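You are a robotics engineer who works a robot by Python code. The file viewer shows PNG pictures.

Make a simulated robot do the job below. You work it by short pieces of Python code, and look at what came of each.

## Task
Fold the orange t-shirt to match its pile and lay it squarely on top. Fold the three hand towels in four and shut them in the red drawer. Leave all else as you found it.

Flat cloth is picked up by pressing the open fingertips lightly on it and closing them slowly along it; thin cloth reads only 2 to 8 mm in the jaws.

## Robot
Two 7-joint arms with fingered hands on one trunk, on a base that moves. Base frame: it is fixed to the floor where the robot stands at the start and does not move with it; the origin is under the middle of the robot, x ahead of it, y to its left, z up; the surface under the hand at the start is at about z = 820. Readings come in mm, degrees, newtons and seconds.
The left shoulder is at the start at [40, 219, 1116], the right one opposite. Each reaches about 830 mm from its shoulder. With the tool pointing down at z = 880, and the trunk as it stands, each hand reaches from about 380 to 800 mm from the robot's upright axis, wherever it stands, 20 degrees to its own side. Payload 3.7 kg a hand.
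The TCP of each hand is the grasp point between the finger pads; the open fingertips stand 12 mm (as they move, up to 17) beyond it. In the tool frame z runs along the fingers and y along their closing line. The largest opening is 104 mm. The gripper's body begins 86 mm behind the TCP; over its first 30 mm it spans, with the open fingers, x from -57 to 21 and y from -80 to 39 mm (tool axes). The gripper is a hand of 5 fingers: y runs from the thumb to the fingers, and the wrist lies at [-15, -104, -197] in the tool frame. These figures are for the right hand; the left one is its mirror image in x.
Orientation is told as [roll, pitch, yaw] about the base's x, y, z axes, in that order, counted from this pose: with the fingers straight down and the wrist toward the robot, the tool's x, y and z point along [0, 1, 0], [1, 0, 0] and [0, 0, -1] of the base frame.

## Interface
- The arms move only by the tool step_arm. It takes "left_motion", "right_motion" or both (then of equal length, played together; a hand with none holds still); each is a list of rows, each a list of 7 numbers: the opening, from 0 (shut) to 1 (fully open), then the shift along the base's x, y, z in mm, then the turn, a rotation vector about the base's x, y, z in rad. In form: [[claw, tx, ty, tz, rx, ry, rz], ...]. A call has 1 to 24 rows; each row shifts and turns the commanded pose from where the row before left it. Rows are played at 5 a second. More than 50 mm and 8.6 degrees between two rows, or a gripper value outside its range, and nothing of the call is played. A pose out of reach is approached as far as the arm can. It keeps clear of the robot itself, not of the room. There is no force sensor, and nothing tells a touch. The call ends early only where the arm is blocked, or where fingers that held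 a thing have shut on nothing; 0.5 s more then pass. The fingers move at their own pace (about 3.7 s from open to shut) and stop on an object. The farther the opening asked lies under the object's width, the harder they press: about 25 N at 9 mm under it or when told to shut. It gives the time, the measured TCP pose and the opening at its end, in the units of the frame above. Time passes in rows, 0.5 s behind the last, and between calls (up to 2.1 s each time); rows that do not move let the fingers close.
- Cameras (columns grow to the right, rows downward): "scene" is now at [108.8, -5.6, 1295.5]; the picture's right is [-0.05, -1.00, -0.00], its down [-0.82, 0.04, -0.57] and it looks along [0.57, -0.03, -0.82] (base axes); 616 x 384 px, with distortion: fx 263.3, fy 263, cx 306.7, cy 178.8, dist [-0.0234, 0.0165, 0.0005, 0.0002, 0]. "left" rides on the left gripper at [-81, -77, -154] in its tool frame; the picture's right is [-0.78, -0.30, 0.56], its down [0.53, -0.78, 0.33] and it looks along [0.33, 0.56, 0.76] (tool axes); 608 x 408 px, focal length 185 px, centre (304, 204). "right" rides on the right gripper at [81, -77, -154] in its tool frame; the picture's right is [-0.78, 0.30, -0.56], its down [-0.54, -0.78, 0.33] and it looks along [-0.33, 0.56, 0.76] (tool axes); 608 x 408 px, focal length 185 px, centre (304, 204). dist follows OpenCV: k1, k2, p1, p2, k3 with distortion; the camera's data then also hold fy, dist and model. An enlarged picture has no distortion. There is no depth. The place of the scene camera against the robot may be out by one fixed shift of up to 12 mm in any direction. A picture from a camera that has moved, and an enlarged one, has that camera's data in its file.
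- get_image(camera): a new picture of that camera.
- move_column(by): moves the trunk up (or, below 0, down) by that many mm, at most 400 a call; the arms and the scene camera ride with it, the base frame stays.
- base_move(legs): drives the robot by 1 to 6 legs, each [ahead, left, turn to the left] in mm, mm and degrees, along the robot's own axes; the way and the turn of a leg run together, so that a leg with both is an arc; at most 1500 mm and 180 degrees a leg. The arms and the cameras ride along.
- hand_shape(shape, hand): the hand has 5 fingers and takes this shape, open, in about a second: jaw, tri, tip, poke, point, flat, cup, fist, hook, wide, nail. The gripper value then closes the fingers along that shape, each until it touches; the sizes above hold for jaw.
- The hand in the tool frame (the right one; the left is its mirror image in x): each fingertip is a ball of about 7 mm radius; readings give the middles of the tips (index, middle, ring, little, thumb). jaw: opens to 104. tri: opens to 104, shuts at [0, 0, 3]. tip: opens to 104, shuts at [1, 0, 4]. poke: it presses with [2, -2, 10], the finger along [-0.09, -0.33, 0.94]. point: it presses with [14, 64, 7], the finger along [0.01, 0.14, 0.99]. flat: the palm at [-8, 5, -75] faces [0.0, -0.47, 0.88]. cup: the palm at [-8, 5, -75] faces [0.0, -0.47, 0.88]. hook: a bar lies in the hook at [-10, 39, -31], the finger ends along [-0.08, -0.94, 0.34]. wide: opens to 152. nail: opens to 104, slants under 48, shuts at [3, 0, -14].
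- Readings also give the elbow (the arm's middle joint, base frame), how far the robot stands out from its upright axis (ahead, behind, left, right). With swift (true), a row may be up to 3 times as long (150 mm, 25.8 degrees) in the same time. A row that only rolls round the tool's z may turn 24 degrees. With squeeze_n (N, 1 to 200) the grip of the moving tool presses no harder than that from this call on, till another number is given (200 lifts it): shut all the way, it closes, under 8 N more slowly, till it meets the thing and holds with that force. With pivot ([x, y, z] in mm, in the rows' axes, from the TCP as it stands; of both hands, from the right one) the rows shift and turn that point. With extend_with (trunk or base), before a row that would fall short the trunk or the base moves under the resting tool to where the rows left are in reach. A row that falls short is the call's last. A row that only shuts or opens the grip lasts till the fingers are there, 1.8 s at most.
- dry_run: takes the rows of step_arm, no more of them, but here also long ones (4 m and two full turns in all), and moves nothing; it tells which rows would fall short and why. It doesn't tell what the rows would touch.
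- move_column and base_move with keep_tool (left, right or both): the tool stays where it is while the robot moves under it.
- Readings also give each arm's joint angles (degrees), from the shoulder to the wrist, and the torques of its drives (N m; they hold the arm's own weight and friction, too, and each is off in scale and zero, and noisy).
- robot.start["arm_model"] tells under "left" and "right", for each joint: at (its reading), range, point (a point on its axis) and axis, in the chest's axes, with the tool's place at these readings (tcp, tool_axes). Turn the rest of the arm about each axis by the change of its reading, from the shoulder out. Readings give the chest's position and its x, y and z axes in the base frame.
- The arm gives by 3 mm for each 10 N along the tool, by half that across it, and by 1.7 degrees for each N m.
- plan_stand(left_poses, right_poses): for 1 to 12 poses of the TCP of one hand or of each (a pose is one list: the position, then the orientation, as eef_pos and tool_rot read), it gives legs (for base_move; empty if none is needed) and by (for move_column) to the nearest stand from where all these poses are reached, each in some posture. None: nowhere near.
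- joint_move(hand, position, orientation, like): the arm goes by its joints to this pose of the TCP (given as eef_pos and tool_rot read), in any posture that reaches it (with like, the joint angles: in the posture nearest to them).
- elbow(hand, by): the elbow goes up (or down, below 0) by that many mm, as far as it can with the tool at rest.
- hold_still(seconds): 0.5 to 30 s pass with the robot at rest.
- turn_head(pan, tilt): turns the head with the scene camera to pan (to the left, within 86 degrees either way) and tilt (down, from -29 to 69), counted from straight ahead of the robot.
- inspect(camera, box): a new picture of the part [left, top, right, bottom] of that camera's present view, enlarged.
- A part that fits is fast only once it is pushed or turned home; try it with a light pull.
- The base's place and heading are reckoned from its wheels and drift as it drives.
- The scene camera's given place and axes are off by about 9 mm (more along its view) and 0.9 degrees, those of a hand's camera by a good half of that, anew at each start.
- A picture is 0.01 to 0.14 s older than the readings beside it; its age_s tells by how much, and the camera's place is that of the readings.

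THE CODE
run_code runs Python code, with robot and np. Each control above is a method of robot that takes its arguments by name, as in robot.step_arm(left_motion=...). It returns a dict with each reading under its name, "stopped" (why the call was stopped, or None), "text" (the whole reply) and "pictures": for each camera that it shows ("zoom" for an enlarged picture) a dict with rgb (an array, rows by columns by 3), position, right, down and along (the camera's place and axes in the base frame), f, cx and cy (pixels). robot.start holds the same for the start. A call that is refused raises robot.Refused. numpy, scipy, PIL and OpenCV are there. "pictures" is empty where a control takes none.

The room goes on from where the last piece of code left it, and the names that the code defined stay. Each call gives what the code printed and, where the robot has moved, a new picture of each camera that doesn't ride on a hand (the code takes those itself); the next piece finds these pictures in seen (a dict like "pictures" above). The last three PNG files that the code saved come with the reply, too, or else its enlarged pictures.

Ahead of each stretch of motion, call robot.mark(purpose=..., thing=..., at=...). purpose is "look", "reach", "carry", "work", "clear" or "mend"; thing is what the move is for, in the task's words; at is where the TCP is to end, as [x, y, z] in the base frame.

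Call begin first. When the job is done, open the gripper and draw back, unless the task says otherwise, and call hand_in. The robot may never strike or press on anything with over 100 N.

Request:
begin()

```text
The code runs in /workdir/runs/start0.
clock: 0.0
left_eef_pos: [584.7, 68.9, 978.1]
left_tool_rot: [0.1, -0.3, 0.0]
left_grip_width: 103.6
left_shape: jaw
left_fingertips: [[-6.5, 58.0, 2.6], [11.0, 58.0, 3.9], [27.9, 60.6, 0.5], [42.5, 57.1, -19.6], [0.4, -58.9, 2.0]]
left_joint angles: [76.7, 20.4, -59.3, 89.6, 43.2, -95.0, 53.9]
left_joint torques: [17.3, 0.24, 5.92, 1.35, -0.74, 0.55, 0.07]
left_elbow: [338.1, 313.0, 1056.1]
right_eef_pos: [396.6, -326.7, 1040.9]
right_tool_rot: [-0.2, 0.3, -0.4]
right_grip_width: 103.7
right_shape: jaw
right_fingertips: [[5.4, 58.6, 2.4], [-10.7, 59.0, 4.8], [-28.5, 59.9, -0.5], [-43.3, 56.9, -18.7], [-0.6, -59.8, 1.7]]
right_joint angles: [50.6, 68.7, -14.0, 127.9, 73.6, -103.4, 41.2]
right_joint torques: [8.83, 6.14, 4.31, -0.04, -0.4, 0.52, 0.04]
right_elbow: [145.0, -513.1, 1054.9]
trunk travel left (down, up): [-353.0, 119.0]
robot x, y, heading: [-1.4, 0.7, 0.2]
stands out: [660.0, 370.0, 390.0, 590.0]
chest position: [2.1, -1.3, 1115.0]
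chest axes: [[1.0, 0.0, -0.0019], [0.0, 1.0, 0.0013], [0.0019, -0.0013, 1.0]]
head pan, tilt: [-2.7, 54.9]
at 0 s; pictures: scene
```

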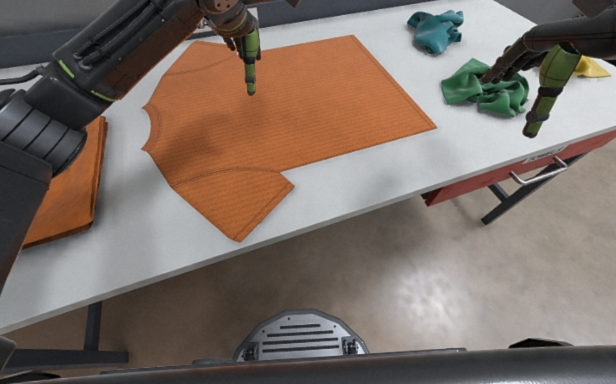

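```python
import numpy as np, json
from PIL import Image
print({k:(v if k not in('pictures','text','arm_model') else '...') for k,v in robot.start.items()})
print(robot.start['arm_model'])
print({k:v for k,v in robot.start['pictures']['scene'].items() if k!='rgb'})
for c in ['scene','left','right']:
    r=robot.get_image(camera=c)
    p=r['pictures'][c]
    print(c,{k:v for k,v in p.items() if k!='rgb'})
    Image.fromarray(p['rgb']).resize((p['rgb'].shape[1]*2,p['rgb'].shape[0]*2),Image.LANCZOS).save(c+'.png')
```

```text
{'stopped': None, 'text': '...', 'clock': 0.0, 'left_eef_pos': [584.7, 68.9, 978.1], 'left_tool_rot': [0.1, -0.3, 0.0], 'left_grip_width': 103.6, 'left_shape': 'jaw', 'left_fingertips': [[-6.5, 58.0, 2.6], [11.0, 58.0, 3.9], [27.9, 60.6, 0.5], [42.5, 57.1, -19.6], [0.4, -58.9, 2.0]], 'left_joint angles': [76.7, 20.4, -59.3, 89.6, 43.2, -95.0, 53.9], 'left_joint torques': [17.3, 0.24, 5.92, 1.35, -0.74, 0.55, 0.07], 'left_elbow': [338.1, 313.0, 1056.1], 'right_eef_pos': [396.6, -326.7, 1040.9], 'right_tool_rot': [-0.2, 0.3, -0.4], 'right_grip_width': 103.7, 'right_shape': 'jaw', 'right_fingertips': [[5.4, 58.6, 2.4], [-10.7, 59.0, 4.8], [-28.5, 59.9, -0.5], [-43.3, 56.9, -18.7], [-0.6, -59.8, 1.7]], 'right_joint angles': [50.6, 68.7, -14.0, 127.9, 73.6, -103.4, 41.2], 'right_joint torques': [8.83, 6.14, 4.31, -0.04, -0.4, 0.52, 0.04], 'right_elbow': [145.0, -513.1, 1054.9], 'trunk travel left (down, up)': [-353.0, 119.0], 'robot x, y, heading': [-1.4, 0.7, 0.2], 'stands out': [660.0, 370.0, 390.0, 590.0], 'chest position': [2.1, -1.3, 1115.0], 'chest axes': [[1.0, 0.0, -0.0019], [0.0, 1.0, 0.0013], [0.0019, -0.0013, 1.0]], 'head pan, tilt': [-2.7, 54.9], 'pictures': '...', 'arm_model': '...'}
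{'left': {'at': [76.7, 20.36, -59.34, 89.63, 43.22, -94.99, 53.87], 'range': [[-66.0, 170.0], [-23.0, 147.0], [-147.0, 147.0], [2.0, 144.0], [-164.0, 164.0], [-115.0, 115.0], [-172.0, 172.0]], 'point': [[37.9, 152.1, 0.5], [37.9, 220.6, 0.4], [124.8, 253.7, -20.0], [335.6, 314.7, -59.0], [392.6, 246.5, -23.3], [474.9, 86.5, 61.9], [508.4, 86.4, 18.2]], 'axis': [[0.0, -1.0, 0.0013], [0.2282, 0.0013, 0.9736], [-0.9128, -0.3476, 0.2144], [-0.0236, -0.4792, -0.8774], [-0.4136, 0.8037, -0.4278], [-0.6405, -0.5908, -0.4906], [-0.6087, 0.0009, 0.7934]], 'slides': [False, False, False, False, False, False, False], 'tcp': [581.1, 71.2, -134.4], 'tool_axes': [[-0.0006, 1.0, -0.0017], [1.0, 0.0006, 0.0086], [0.0086, -0.0017, -1.0]]}, 'right': {'at': [50.63, 68.75, -14.03, 127.89, 73.56, -103.39, 41.25], 'range': [[-66.0, 170.0], [-23.0, 147.0], [-147.0, 147.0], [2.0, 144.0], [-164.0, 164.0], [-115.0, 115.0], [-172.0, 172.0]], 'point': [[37.9, -149.2, 0.9], [37.9, -217.7, 0.9], [64.6, -306.4, -20.8], [142.7, -511.6, -59.3], [199.0, -465.1, 2.7], [288.6, -337.1, 126.1], [321.7, -337.6, 82.2]], 'axis': [[0.0, -1.0, 0.0013], [-0.6329, -0.001, -0.7743], [0.2807, -0.9323, -0.2282], [-0.5467, -0.3507, 0.7603], [0.4502, 0.6425, 0.6201], [0.5225, -0.7527, 0.4006], [0.6002, -0.0091, -0.7998]], 'slides': [False, False, False, False, False, False, False], 'tcp': [392.8, -324.1, -71.4], 'tool_axes': [[0.0065, 1.0, -0.0065], [1.0, -0.0065, -0.002], [-0.0021, -0.0065, -1.0]]}}
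{'position': array([ 108.8,   -5.6, 1295.5]), 'right': array([-0.0463, -0.9989, -0.0012]), 'down': array([-0.818 ,  0.0386, -0.5739]), 'along': array([ 0.5734, -0.0256, -0.8189]), 'f': 263.3, 'cx': 306.7, 'cy': 178.8, 'fy': 263.0, 'dist': array([-0.0234,  0.0165,  0.0005,  0.0002,  0.    ]), 'model': 'radial', 'age_s': 0.051}
scene {'position': array([ 108.8,   -5.6, 1295.5]), 'right': array([-0.0463, -0.9989, -0.0012]), 'down': array([-0.818 ,  0.0386, -0.5739]), 'along': array([ 0.5734, -0.0256, -0.8189]), 'f': 263.3, 'cx': 306.7, 'cy': 178.8, 'fy': 263.0, 'dist': array([-0.0234,  0.0165,  0.0005,  0.0002,  0.    ]), 'model': 'radial', 'age_s': 0.051}
left {'position': array([ 507.3,  -13.3, 1132.2]), 'right': array([-0.2928, -0.7768, -0.5576]), 'down': array([-0.7758,  0.5338, -0.3363]), 'along': array([ 0.5589,  0.3342, -0.7589]), 'f': 185.1, 'cx': 304.0, 'cy': 204.0, 'age_s': 0.051}
right {'position': array([ 321.3, -243.5, 1196.1]), 'right': array([ 0.2944, -0.775 ,  0.5591]), 'down': array([-0.7821, -0.5318, -0.325 ]), 'along': array([ 0.5492, -0.3416, -0.7627]), 'f': 185.1, 'cx': 304.0, 'cy': 204.0, 'age_s': 0.037}
at 0 s; pictures: scene.png, left.png, right.png
```

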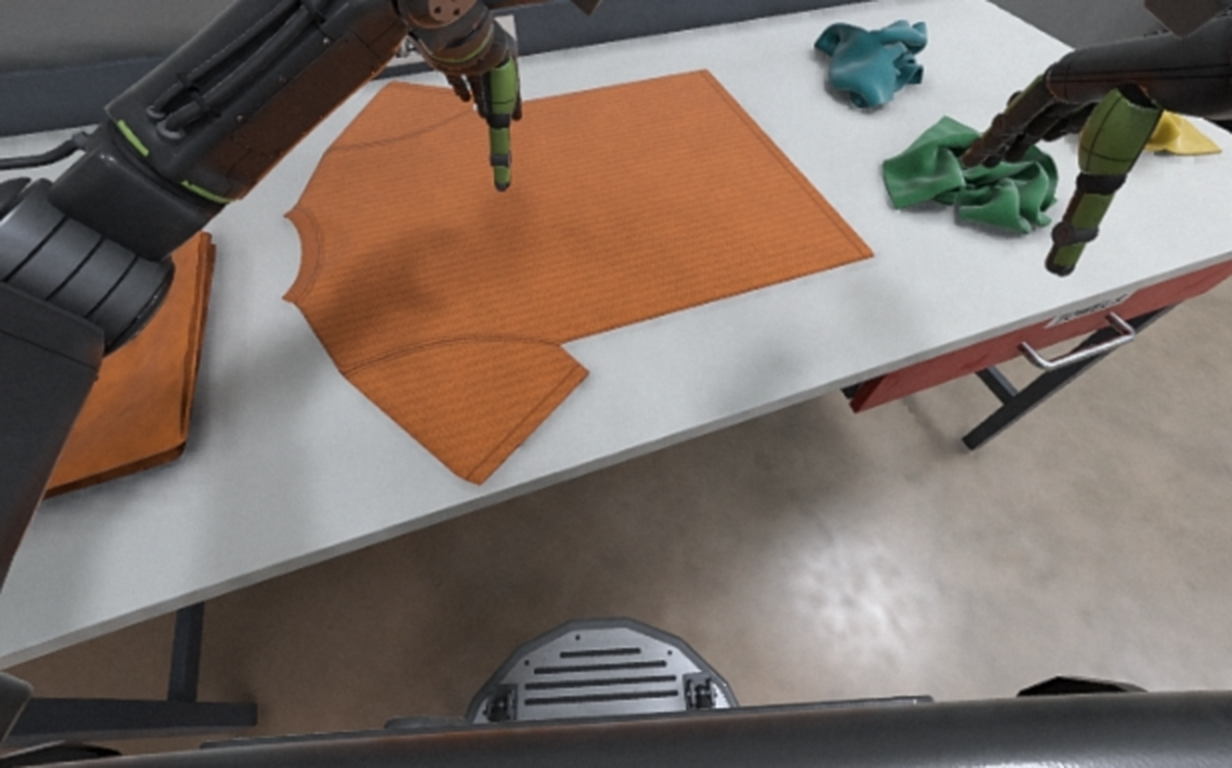

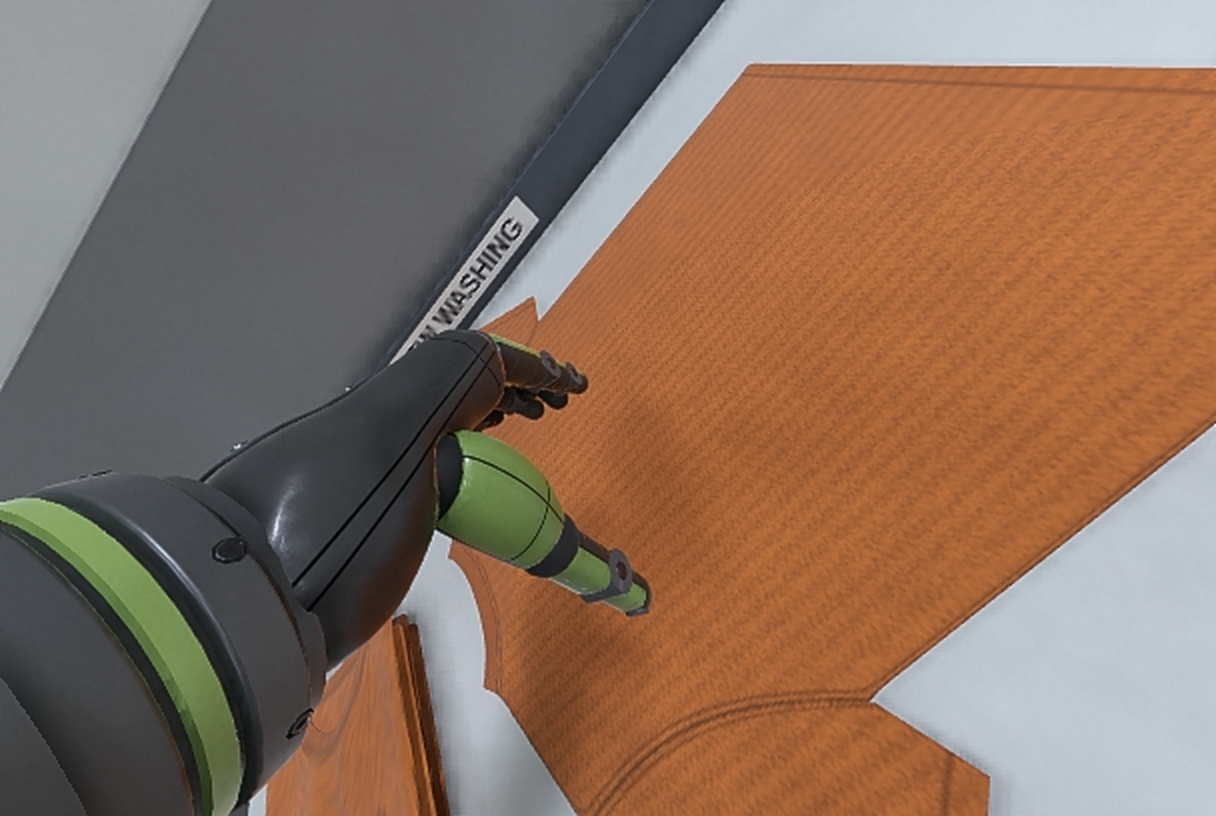

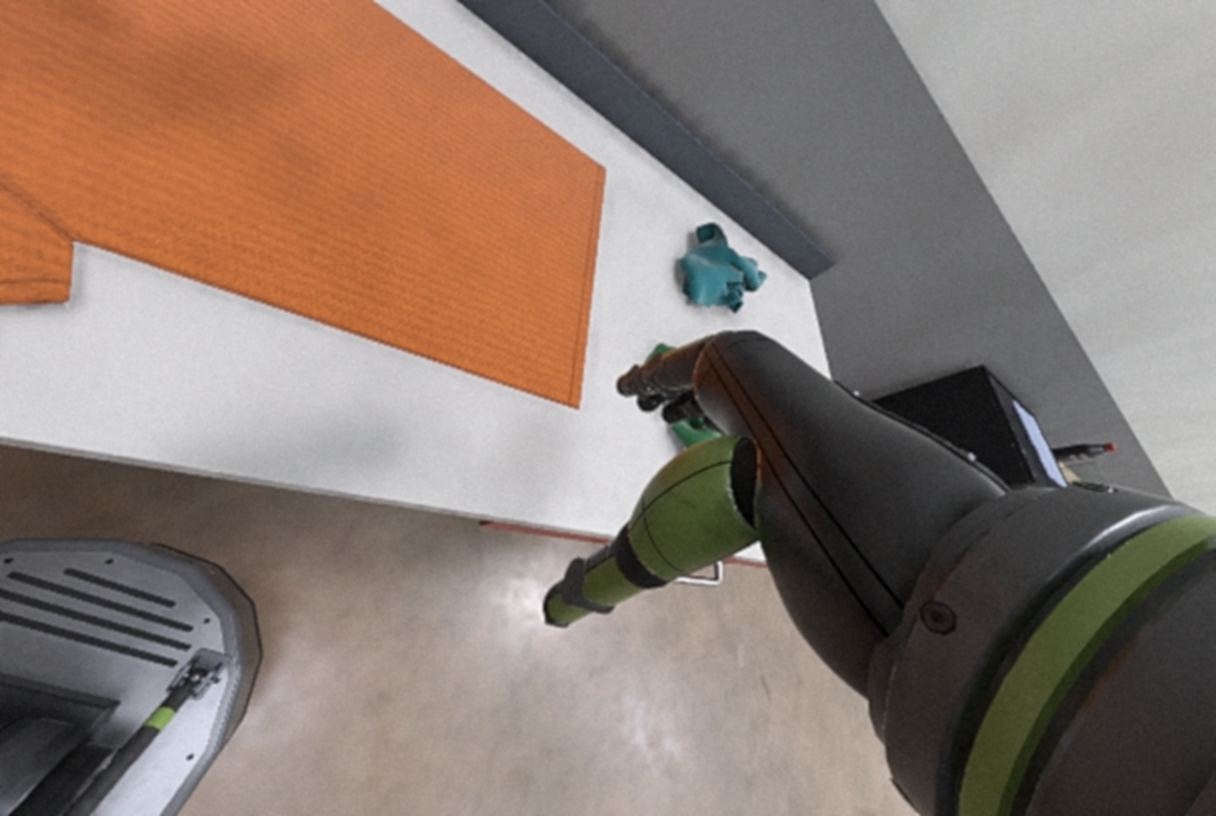

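```python
import cv2
from scipy.spatial.transform import Rotation as Rot
ZT=820.0
def getpic(c): return robot.get_image(camera=c)['pictures'][c]
def proj(p,P):
    P=np.asarray(P,float); d=P-p['position']
    z=d@p['along']; x=(d@p['right'])/z; y=(d@p['down'])/z
    if 'dist' in p and p['dist'] is not None:
        k1,k2,p1,p2,k3=p['dist']; r2=x*x+y*y; s=1+k1*r2+k2*r2*r2+k3*r2**3
        x,y=x*s+2*p1*x*y+p2*(r2+2*x*x), y*s+p1*(r2+2*y*y)+2*p2*x*y
    return np.stack([p['f']*x+p['cx'], p.get('fy',p['f'])*y+p['cy']],-1), z
def ray(p,u,v):
    x=(u-p['cx'])/p['f']; y=(v-p['cy'])/p.get('fy',p['f'])
    if 'dist' in p and p['dist'] is not None:
        K=np.eye(3); q=cv2.undistortPoints(np.array([[[x,y]]],float),K,np.array(p['dist'],float))[0,0]; x,y=q
    d=p['along']+x*p['right']+y*p['down']; return d/np.linalg.norm(d)
def bp(p,u,v,z=None):
    z=ZT if z is None else z
    d=ray(p,u,v); t=(z-p['position'][2])/d[2]; return p['position']+t*d
def tri(obs):
    A=np.zeros((3,3));b=np.zeros(3)
    for p,u,v in obs:
        d=ray(p,u,v);M=np.eye(3)-np.outer(d,d);A+=M;b+=M@p['position']
    X=np.linalg.solve(A,b)
    return X,[np.linalg.norm(np.cross(X-p['position'],ray(p,u,v))) for p,u,v in obs]
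def ortho(p,xr,yr,s=1.0,z=None,grid=100,name=None):
    # picture up = +x, left=+y ; s px per mm
    z=ZT if z is None else z
    H=int((xr[1]-xr[0])*s);W=int((yr[1]-yr[0])*s)
    X=xr[1]-np.arange(H)/s;Y=yr[1]-np.arange(W)/s
    XX,YY=np.meshgrid(X,Y,indexing='ij')
    P=np.stack([XX,YY,np.full_like(XX,z)],-1)
    uv,zz=proj(p,P); uv[zz<20]=-1000
    im=cv2.remap(p['rgb'],uv[...,0].astype(np.float32),uv[...,1].astype(np.float32),cv2.INTER_CUBIC)
    if grid:
        im=im.copy()
        for x in range(int(np.ceil(xr[0]/grid))*grid,int(xr[1])+1,grid):
            r=int((xr[1]-x)*s); cv2.line(im,(0,r),(12,r),(255,255,0),1);cv2.putText(im,str(x),(14,r+4),cv2.FONT_HERSHEY_SIMPLEX,0.4,(255,255,0),1)
            for y in range(int(np.ceil(yr[0]/grid))*grid,int(yr[1])+1,grid):
                c=int((yr[1]-y)*s); cv2.drawMarker(im,(c,r),(0,0,255),cv2.MARKER_CROSS,7,1)
        for y in range(int(np.ceil(yr[0]/grid))*grid,int(yr[1])+1,grid):
            c=int((yr[1]-y)*s); cv2.putText(im,str(y),(c-14,12),cv2.FONT_HERSHEY_SIMPLEX,0.4,(255,255,0),1)
    if name: Image.fromarray(im).save(name)
    return im
def show(p,name,k=2):
    Image.fromarray(p['rgb']).resize((int(p['rgb'].shape[1]*k),int(p['rgb'].shape[0]*k)),Image.LANCZOS).save(name)
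S0=getpic('scene');L0=getpic('left');R0=getpic('right')
_=ortho(S0,(100,1300),(-1100,900),0.7,name='o.png')
_=ortho(L0,(100,1300),(-1100,900),0.7,name='ol.png')
_=ortho(R0,(100,1300),(-1100,900),0.7,name='or.png')
```

```text
at 0 s; pictures: o.png, ol.png, or.png
```

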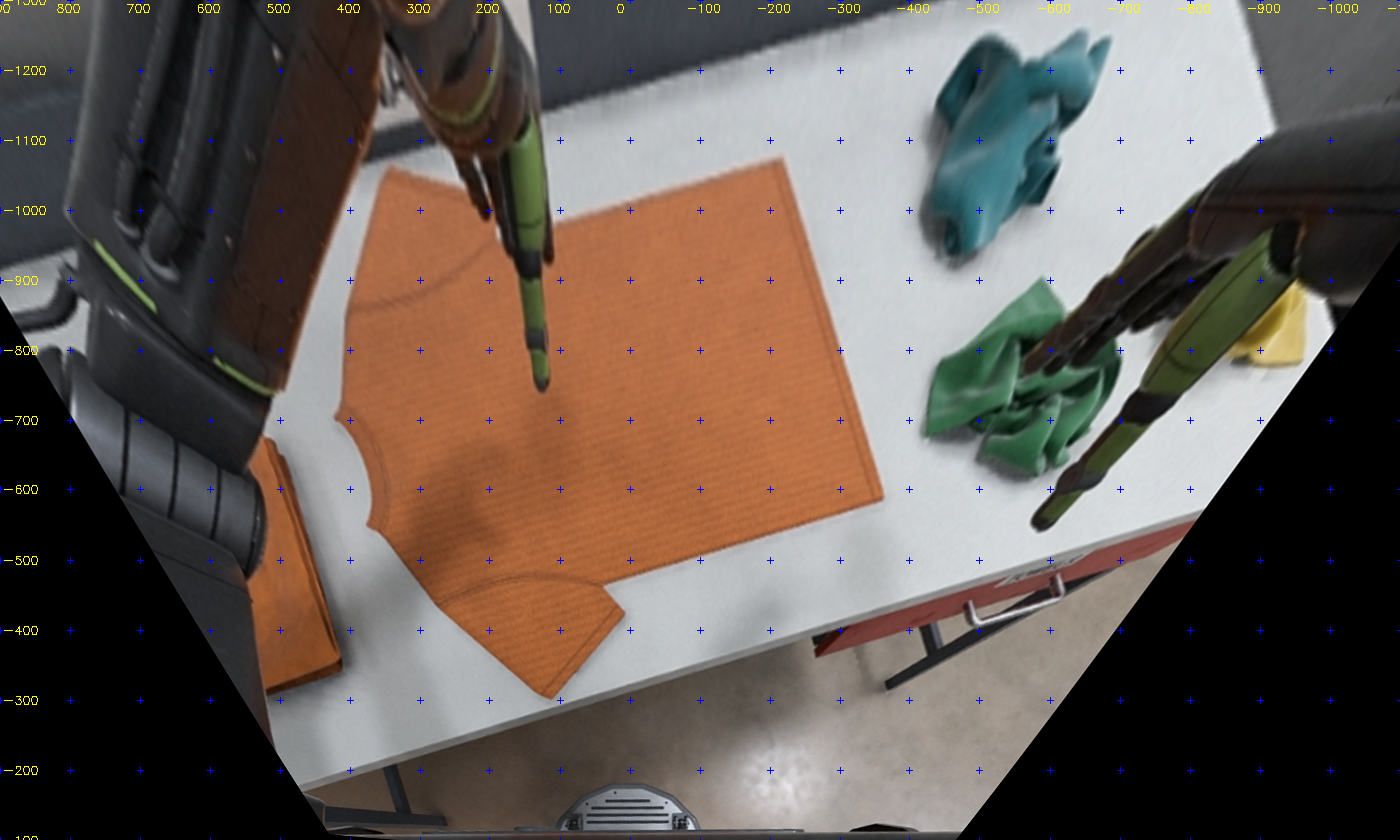

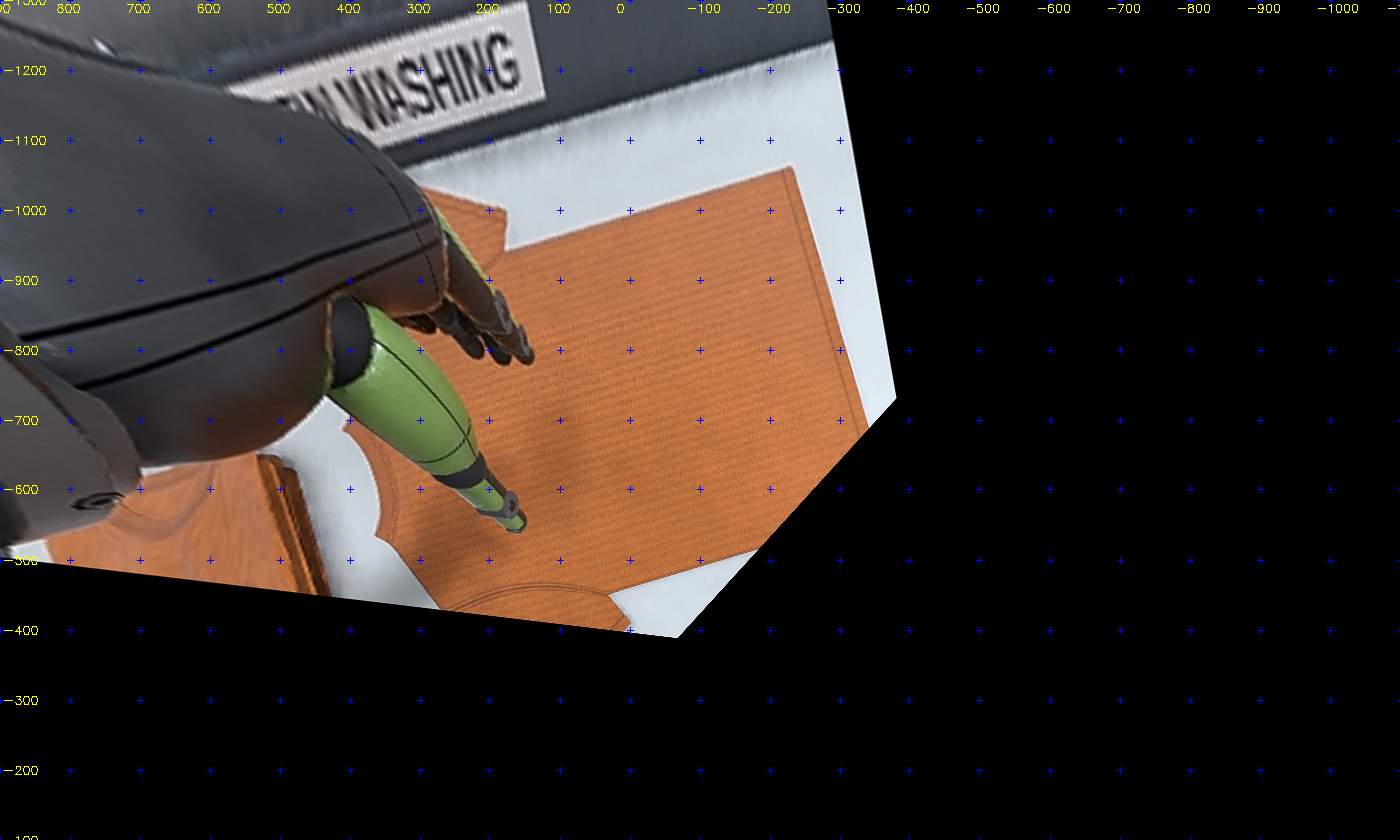

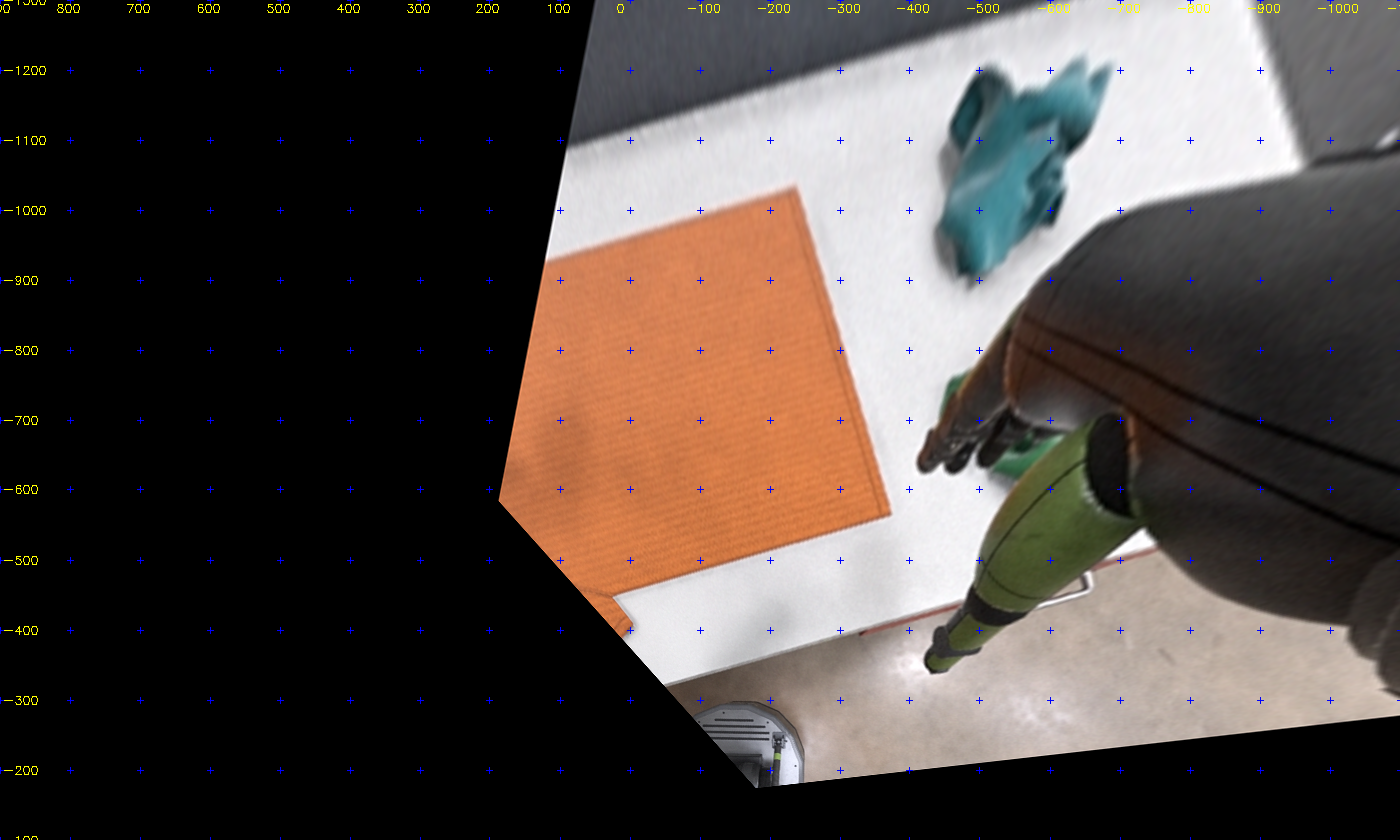

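```python
robot.mark(purpose='look',thing='pile of t-shirts',at=[585,69,978])
r=robot.turn_head(pan=55,tilt=42)
print(r['text'])
S1=getpic('scene');show(S1,'s.png')
_=ortho(S1,(-100,1300),(-200,1600),0.7,name='o.png')
```

```text
clock: 1.7
left_eef_pos: [584.9, 68.9, 978.0]
left_tool_rot: [0.1, -0.2, 0.0]
left_grip_width: 103.6
left_shape: jaw
left_fingertips: [[-6.5, 58.0, 2.6], [11.0, 58.0, 3.9], [27.9, 60.6, 0.5], [42.5, 57.1, -19.6], [0.4, -58.9, 2.0]]
left_joint angles: [76.7, 20.3, -59.4, 89.5, 43.2, -95.0, 53.8]
left_joint torques: [17.28, -0.21, 5.7, 1.33, -0.76, 0.52, 0.07]
left_elbow: [338.1, 313.0, 1056.1]
right_eef_pos: [396.8, -326.7, 1040.5]
right_tool_rot: [-0.2, 0.4, -0.4]
right_grip_width: 103.7
right_shape: jaw
right_fingertips: [[5.4, 58.6, 2.4], [-10.7, 59.0, 4.8], [-28.5, 59.9, -0.5], [-43.3, 56.9, -18.7], [-0.6, -59.8, 1.7]]
right_joint angles: [50.6, 68.7, -14.0, 127.8, 73.6, -103.3, 41.2]
right_joint torques: [9.14, 6.73, 4.29, -0.14, -0.4, 0.53, 0.03]
right_elbow: [145.0, -513.1, 1054.9]
trunk travel left (down, up): [-353.0, 119.0]
robot x, y, heading: [-1.4, 0.7, 0.2]
stands out: [660.0, 370.0, 390.0, 590.0]
chest position: [2.1, -1.3, 1115.0]
chest axes: [[1.0, 0.0, -0.0019], [0.0, 1.0, 0.0013], [0.0019, -0.0013, 1.0]]
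head pan, tilt: [55.0, 42.0]
at 2 s; pictures: scene, s.png, o.png
```

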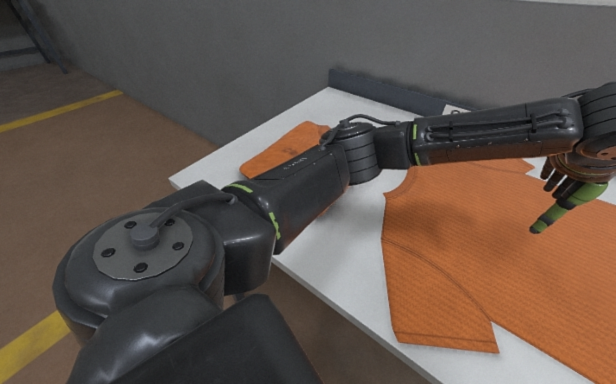

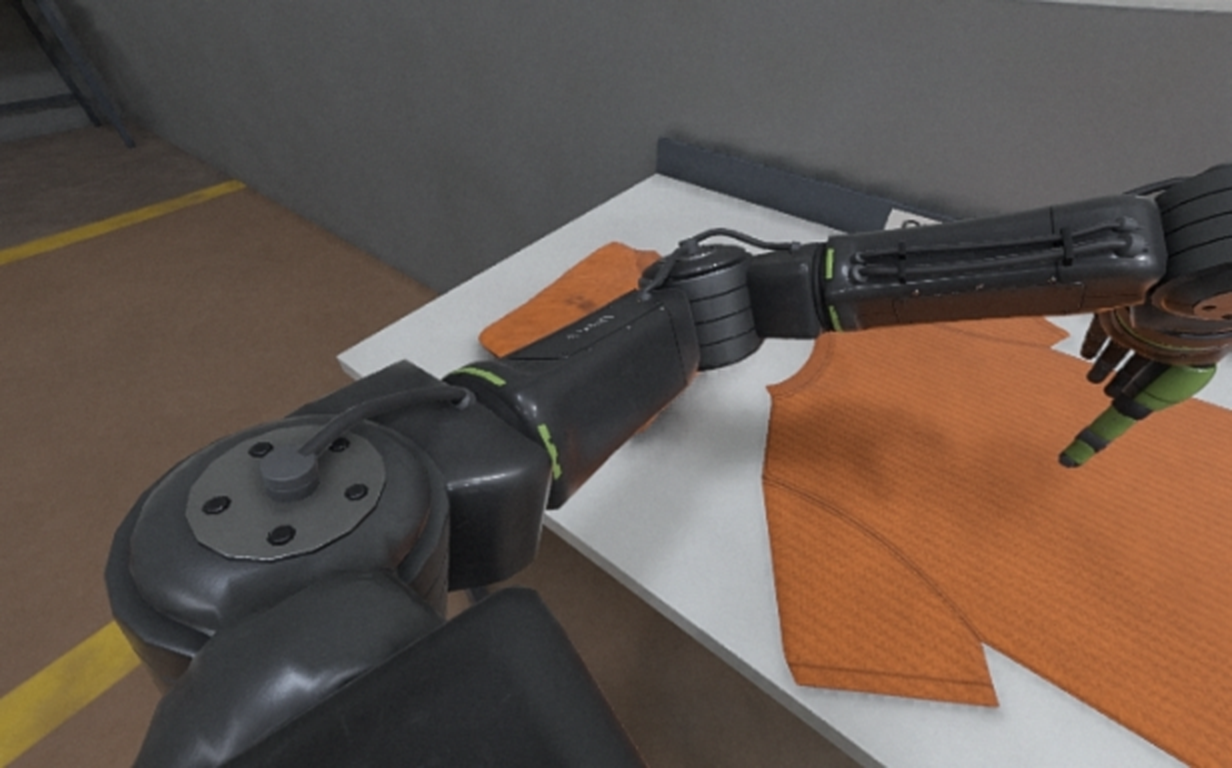

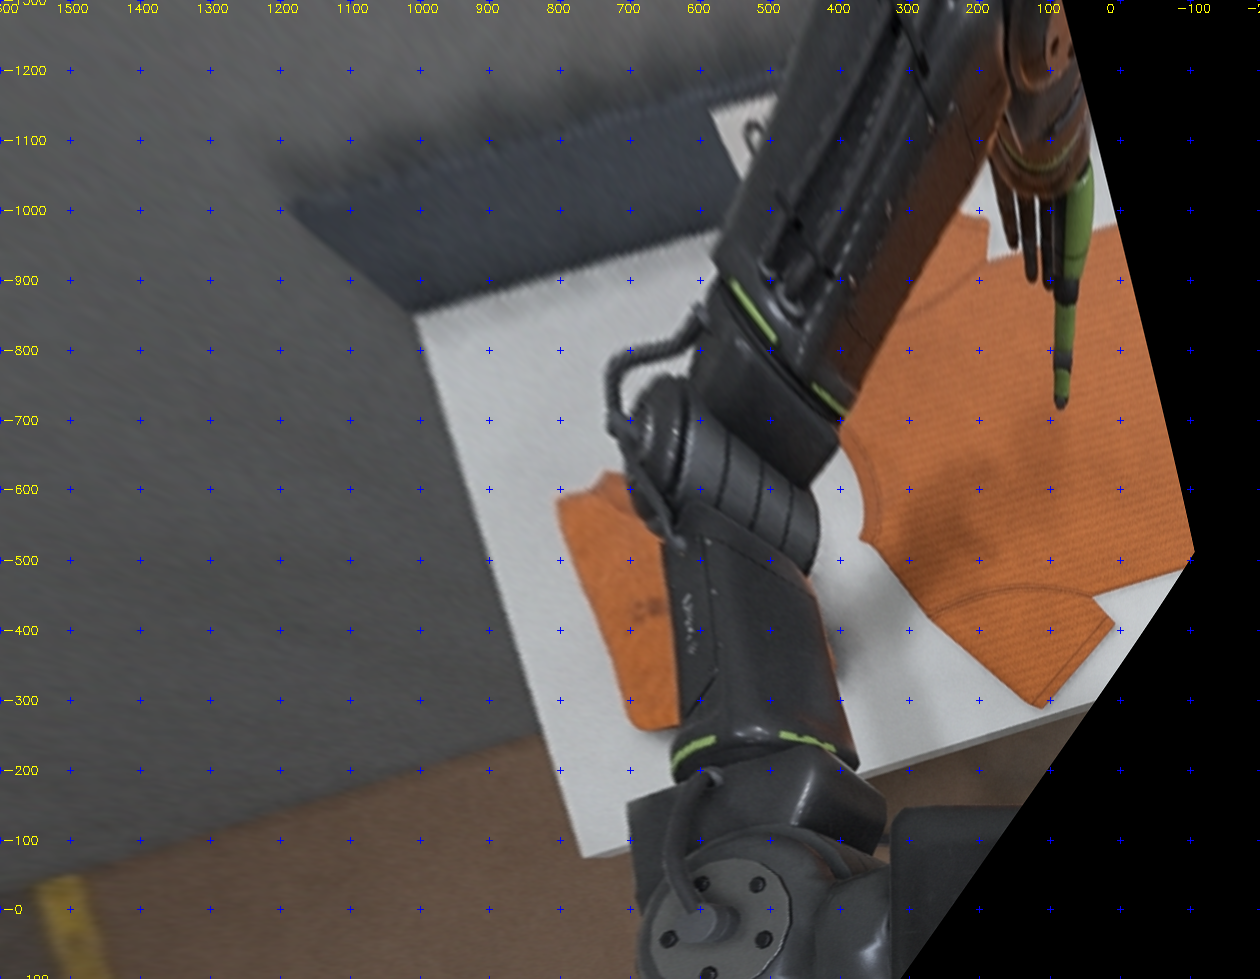

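```python
z=robot.inspect(camera='scene',box=[220,100,360,200])['pictures']['zoom']; Image.fromarray(z['rgb']).save('z.png'); print(z['rgb'].shape)
robot.mark(purpose='look',thing='hand towels and red drawer',at=[397,-327,1041])
r=robot.turn_head(pan=-35,tilt=42)
S2=getpic('scene');show(S2,'s.png')
_=ortho(S2,(100,1500),(-1300,300),0.7,name='o.png')
```

```text
(385, 616, 3)
at 4 s; pictures: scene, z.png, s.png, o.png
```

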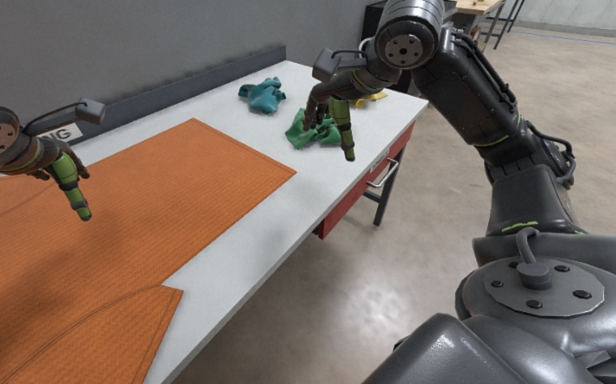

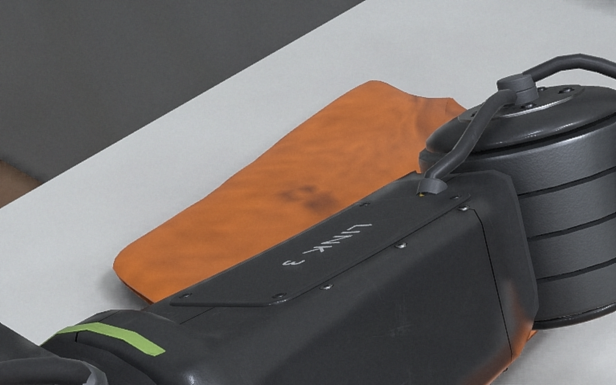

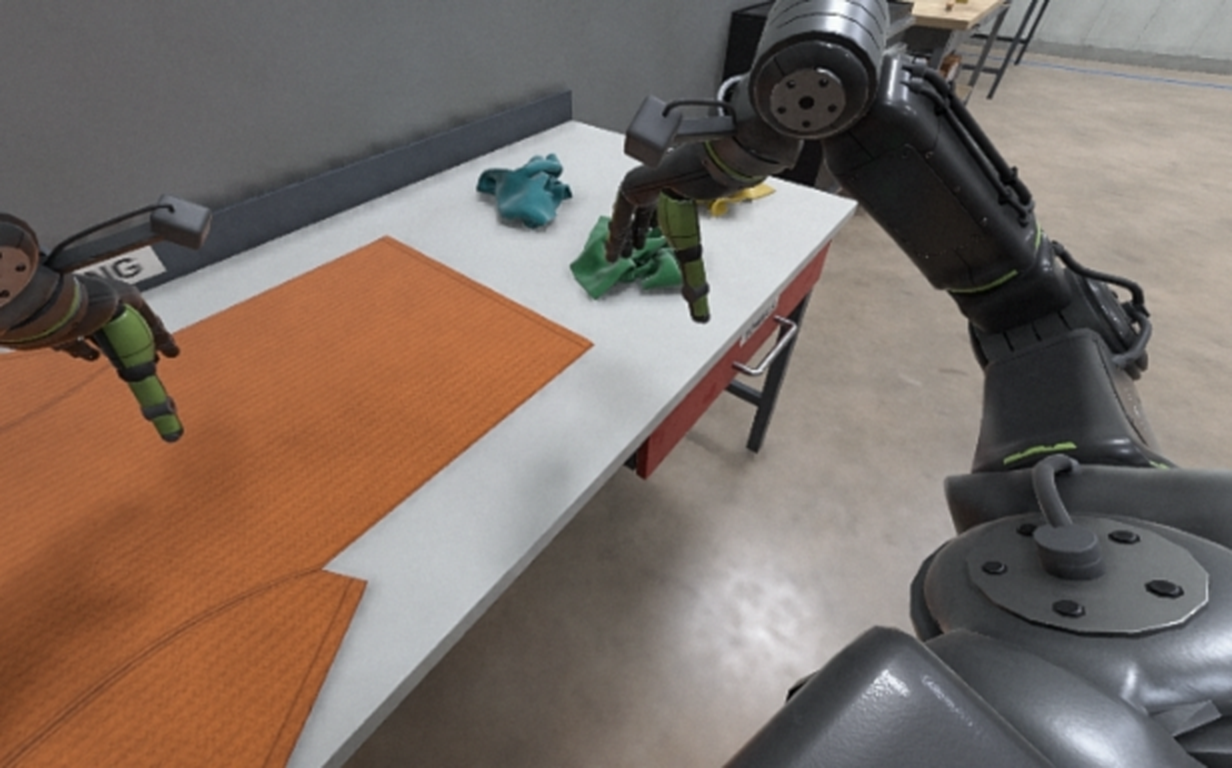

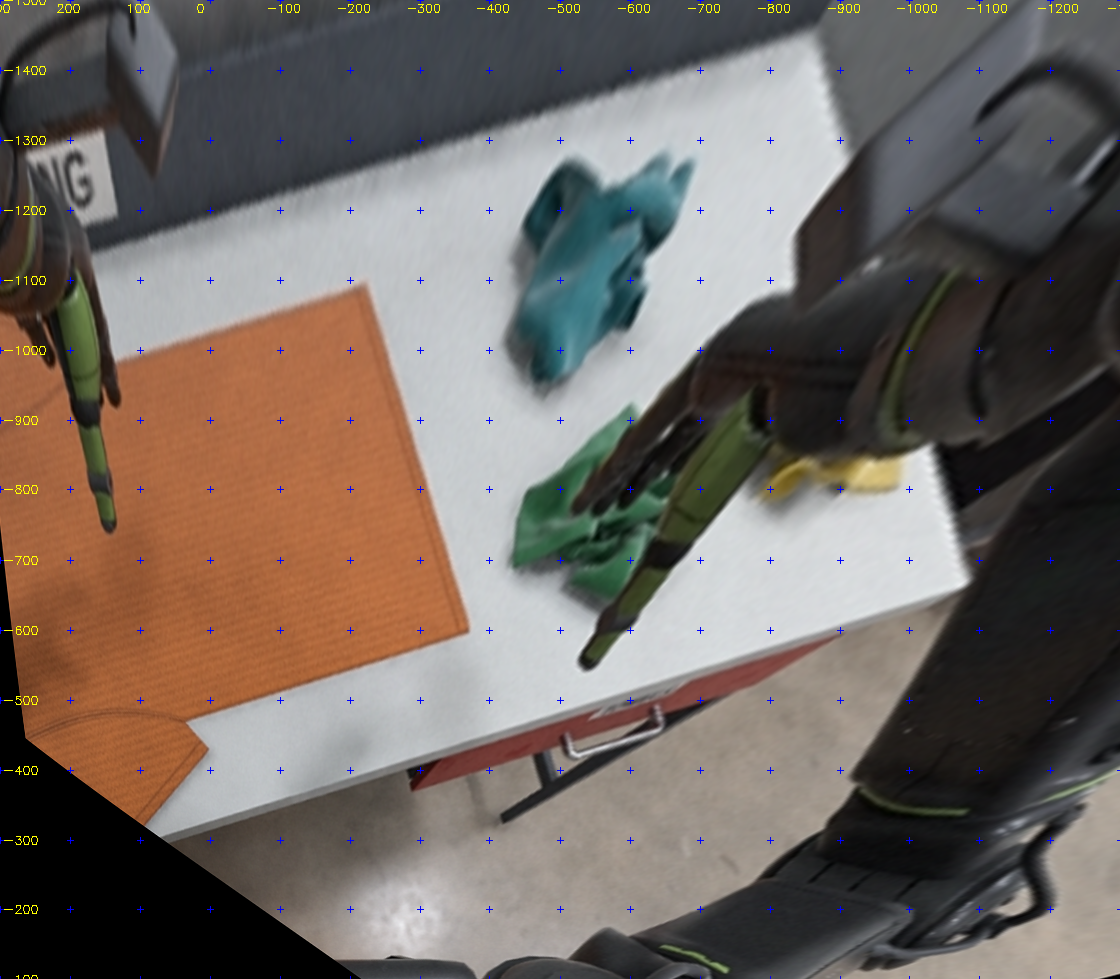

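```python
def crop(p,u,v,r=14,k=8):
    im=p['rgb']; M=np.array([[k,0,-(u-r)*k],[0,k,-(v-r)*k]],float)
    o=cv2.warpAffine(im,M,(2*r*k,2*r*k),flags=cv2.INTER_CUBIC)
    cv2.drawMarker(o,(r*k,r*k),(0,0,255),cv2.MARKER_CROSS,14,1); return o
def sheet(items,name,cols=6,r=14,k=8):
    t=[]
    for lab,p,u,v in items:
        o=crop(p,u,v,r,k); cv2.putText(o,lab,(3,12),cv2.FONT_HERSHEY_SIMPLEX,0.45,(255,0,255),1); t.append(o)
    while len(t)%cols: t.append(np.zeros_like(t[0]))
    Image.fromarray(np.vstack([np.hstack(t[i:i+cols]) for i in range(0,len(t),cols)])).save(name)
PICS=dict(S0=S0,S1=S1,S2=S2,L0=L0,R0=R0)
OBS=[('hemN','S0',436.5,127.5),('hemN','S2',296.5,172),('hemN','R0',289.5,203.5),
('hemF','S0',353.5,34.5),('hemF','S2',193.5,118),('hemF','R0',302.5,83.5),('hemF','L0',374,32),
('pitN','S0',280,172),('pitN','S1',491,321.5),('pitN','S2',161,284),('pitN','R0',37,120.5),('pitN','L0',436,350),
('cufN','S0',294.5,186),('cufN','S1',499,353),('cufN','S2',183,289.5),('cufN','R0',34.5,150.5),('cufN','L0',494.5,388),
('tipN','S0',239,242),('tipN','S1',397,342),
('nekN','S0',141.5,149),('nekN','S1',382.5,193),('nekN','L0',242,343),
('nekF','S0',141.5,107.5),('nekF','L0',224,278),
('cufF','S1',534,167),('cufF','L0',266,148),('pitF','S1',525,173),('pitF','L0',268.5,160),
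('thL','S0',250.5,91),('thL','S1',534.5,229),('thL','S2',85.5,215.5),('thR','S0',530,131),('thR','S2',350,156),('thL','L0',319,301),('thR','R0',280,305)]
sheet([(a+b,PICS[b],u,v) for a,b,u,v in OBS],'c.png',cols=7,r=12,k=8)
```

```text
at 4 s; pictures: c.png
```

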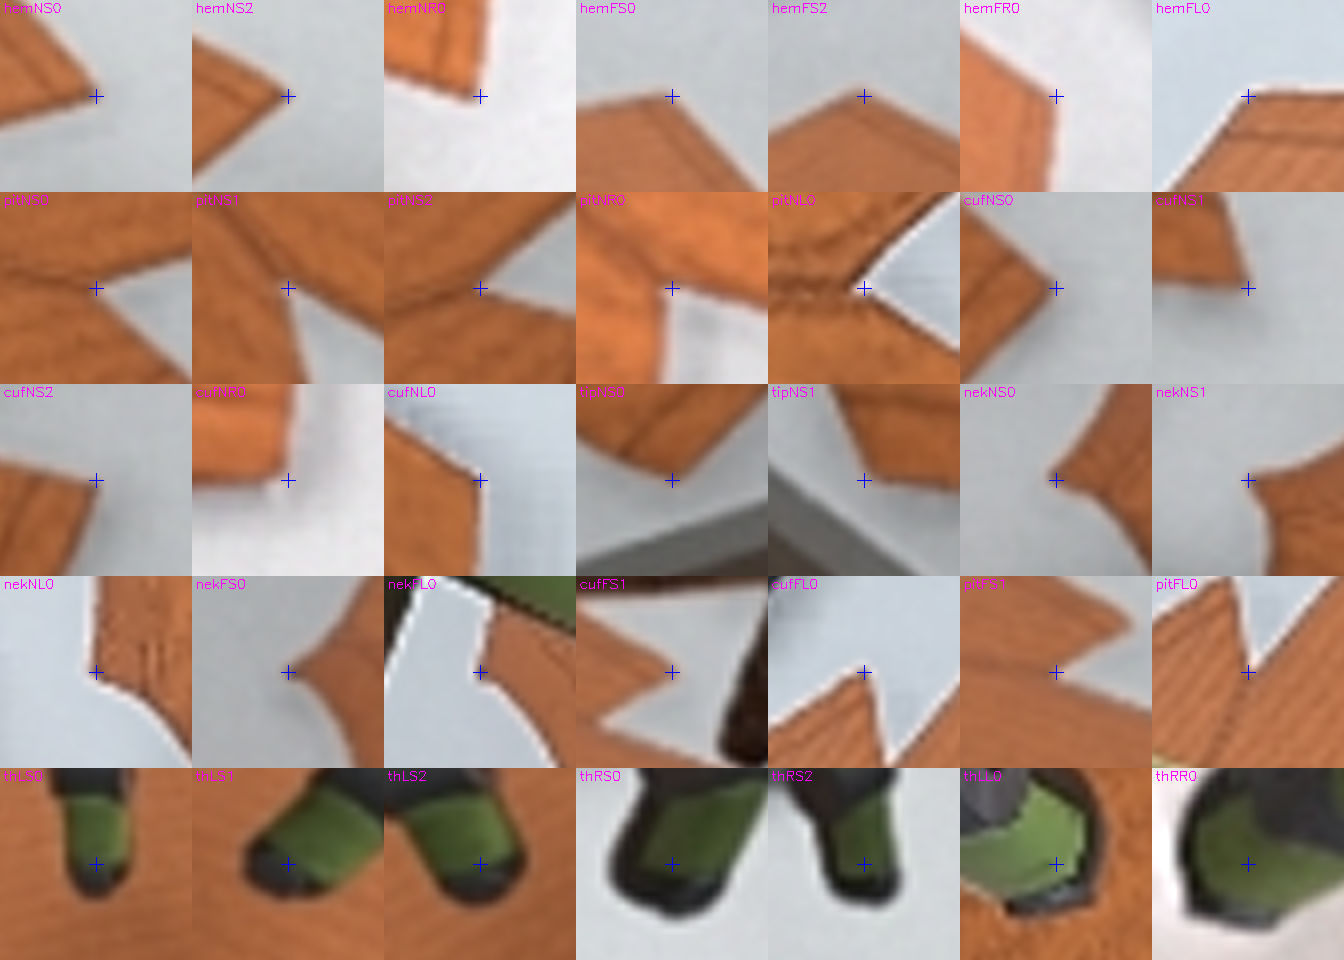

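```python
from scipy.optimize import least_squares
R0M=np.array([[0,1,0],[1,0,0],[0,0,-1]],float).T  # columns tool axes in base
def rpy2R(rpy): return Rot.from_euler('xyz',rpy,degrees=True).as_matrix()@R0M
def R2rpy(R): return Rot.from_matrix(R@R0M.T).as_euler('xyz',degrees=True)
st=robot.start
def tips(st,h):
    R=rpy2R(st[h+'_tool_rot']); return np.array(st[h+'_eef_pos'])+np.array(st[h+'_fingertips'])@R.T
KN={'thL':tips(st,'left')[4],'thR':tips(st,'right')[4]}
def corr(p,c):
    q=dict(p); B=np.stack([p['right'],p['down'],p['along']],1)
    B2=B@Rot.from_rotvec(np.radians(c[3:6])).as_matrix()
    q['position']=p['position']+B@c[:3]
    if len(c)>6: q['position']=q['position']+c[6:9]
    q['right'],q['down'],q['along']=B2.T; return q
names=sorted({o[0] for o in OBS}-set(KN))
def unpack(x):
    return dict(S=x[0:9],L=x[9:15],R=x[15:21]),x[21],{n:x[22+2*i:24+2*i] for i,n in enumerate(names)},x[-6:]
def res(x):
    C,z,P,dk=unpack(x); r=[]
    for n,c,u,v in OBS:
        if n in KN: X=KN[n]+(dk[:3] if n=='thL' else dk[3:]); w=1.0
        else: X=np.r_[P[n],z]; w=0.6
        uv,_=proj(corr(PICS[c],C[c[0]]),X); r+=list((uv-[u,v])/w)
    r+=list(C['S']/np.array([5,5,7,.6,.6,.6,5,5,5]))+list(C['L']/np.array([3.5,3.5,4,.4,.4,.4]))+list(C['R']/np.array([3.5,3.5,4,.4,.4,.4]))+[(z-823)/6]+list(dk/2.5)
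    return np.array(r)
x0=np.zeros(22+2*len(names)+6);x0[21]=822
for i,n in enumerate(names):
    o=[o for o in OBS if o[0]==n][0]; x0[22+2*i:24+2*i]=bp(PICS[o[1]],o[2],o[3])[:2]
s=least_squares(res,x0); C,z,P,dk=unpack(s.x)
np.set_printoptions(precision=2,suppress=True,linewidth=160)
print(C,z,dk); print(P); print(s.fun[:2*len(OBS)].reshape(-1,2).T)
cov=np.linalg.inv(s.jac.T@s.jac); print(np.sqrt(np.diag(cov))[:22])
```

```text
{'S': array([ 8.41,  8.22, -2.71,  0.05,  0.66, -0.1 , -1.75,  2.46, -3.46]), 'L': array([ 3.67, -0.38,  0.37, -0.18,  0.3 , -0.04]), 'R': array([ 1.65, -0.19,  0.08,  0.57,  0.01, -0.32])} 820.2679413000203 [ 0.38  1.04 -0.18  0.04  0.47  2.13]
{'cufF': array([986.79, 170.52]), 'cufN': array([409.78,  -5.18]), 'hemF': array([1051.41, -230.63]), 'hemN': array([ 572.99, -372.66]), 'nekF': array([681.92, 399.6 ]), 'nekN': array([532.22, 354.64]), 'pitF': array([933.82, 173.62]), 'pitN': array([448.05,  26.13]), 'tipN': array([288.56, 100.47])}
[[ 0.22  0.25 -0.62 -1.01  0.17  0.5   0.59 -0.33  0.14 -0.48 -0.4   0.64 -0.24 -0.35  0.21  0.34 -0.25  0.39  0.08 -0.42  0.69  0.11  0.2  -0.26  0.14  0.1
  -0.12  0.2   0.33  0.37  0.37 -0.07  0.07 -0.56  0.31]
 [-0.21 -0.42 -0.08  0.42 -0.53 -0.5   0.05  0.14 -0.27 -1.02 -0.09 -0.08 -0.12  0.44  1.18  0.45 -0.37  0.43 -0.43 -0.56  0.03  0.5   0.03  0.06 -0.21  0.2
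  -0.11 -0.08  0.47  0.16  0.05  0.27  0.67  0.13 -0.15]]
[1.42 2.59 2.   0.16 0.17 0.14 2.76 2.25 3.18 1.92 1.88 1.79 0.21 0.21 0.19 1.92 2.13 2.19 0.23 0.26 0.22 2.39]
at 4 s; pictures: none, as the robot has not moved
```

```python
CAL={'scene':C['S'].copy(),'left':C['L'].copy(),'right':C['R'].copy()}
def fix(p,cam,heading=0.0):
    c=CAL[cam].copy()
    if len(c)>6: c[6:9]=Rot.from_euler('z',heading,degrees=True).apply(c[6:9])
    return corr(p,c)
S0c,S1c,S2c,L0c,R0c=fix(S0,'scene'),fix(S1,'scene'),fix(S2,'scene'),fix(L0,'left'),fix(R0,'right')
ZT=819
pts=[bp(S1c,168.5,178.5),bp(S1c,328,87),bp(S2c,428,102),bp(S2c,286,60.5),bp(S0c,0,328),bp(S0c,420,191)]
print(np.array(pts))
d=pts[2]-pts[0];print(np.degrees(np.arctan2(d[0],-d[1])),np.linalg.norm(d)); d=pts[3]-pts[1];print(np.degrees(np.arctan2(d[0],-d[1])),np.linalg.norm(d))
d=pts[5]-pts[4];print(np.degrees(np.arctan2(d[0],-d[1])))
d=P['hemF']-P['hemN'];print(np.degrees(np.arctan2(d[1],d[0])),np.linalg.norm(d))
TH=16.8
RT=Rot.from_euler('z',TH,degrees=True).as_matrix()
def toT(P): return np.asarray(P,float)@RT
def toB(P): return np.asarray(P,float)@RT.T
def picT(p):
    q=dict(p)
    for k in ('position','right','down','along'): q[k]=toT(p[k])
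    return q
for n in P: print(n,toT(np.r_[P[n],820]))
print(toT(np.array(pts)))
_=ortho(picT(S0c),(200,1200),(-1300,900),0.7,name='o.png')
_=ortho(picT(S1c),(200,1200),(-300,900),1.0,z=860,name='o1.png')
_=ortho(picT(L0c),(200,1200),(-300,900),1.0,z=860,name='o2.png')
```

```text
[[   85.75   738.99   819.  ]
 [  847.27   975.32   819.  ]
 [  634.18 -1074.89   819.  ]
 [ 1404.49  -858.5    819.  ]
 [  169.04   454.06   819.  ]
 [  385.52  -272.25   819.  ]]
16.822801766682936 1894.9779855682518
16.90186970244636 1916.6156087440204
16.597403330284482
16.535402657350996 499.05631365877167
cufF [ 993.96 -121.97  820.  ]
cufN [ 390.79 -123.39  820.  ]
hemF [ 939.88 -524.67  820.  ]
hemN [ 440.83 -522.37  820.  ]
nekF [768.31 185.45 820.  ]
nekN [612.01 185.68 820.  ]
pitF [ 944.15 -103.7   820.  ]
pitN [ 436.48 -104.49  820.  ]
tipN [305.28  12.78 820.  ]
[[  295.68   682.66   819.  ]
 [ 1093.     688.81   819.  ]
 [  296.44 -1212.31   819.  ]
 [ 1096.41 -1227.8    819.  ]
 [  293.06   385.82   819.  ]
 [  290.38  -372.06   819.  ]]
at 4 s; pictures: o.png, o1.png, o2.png
```

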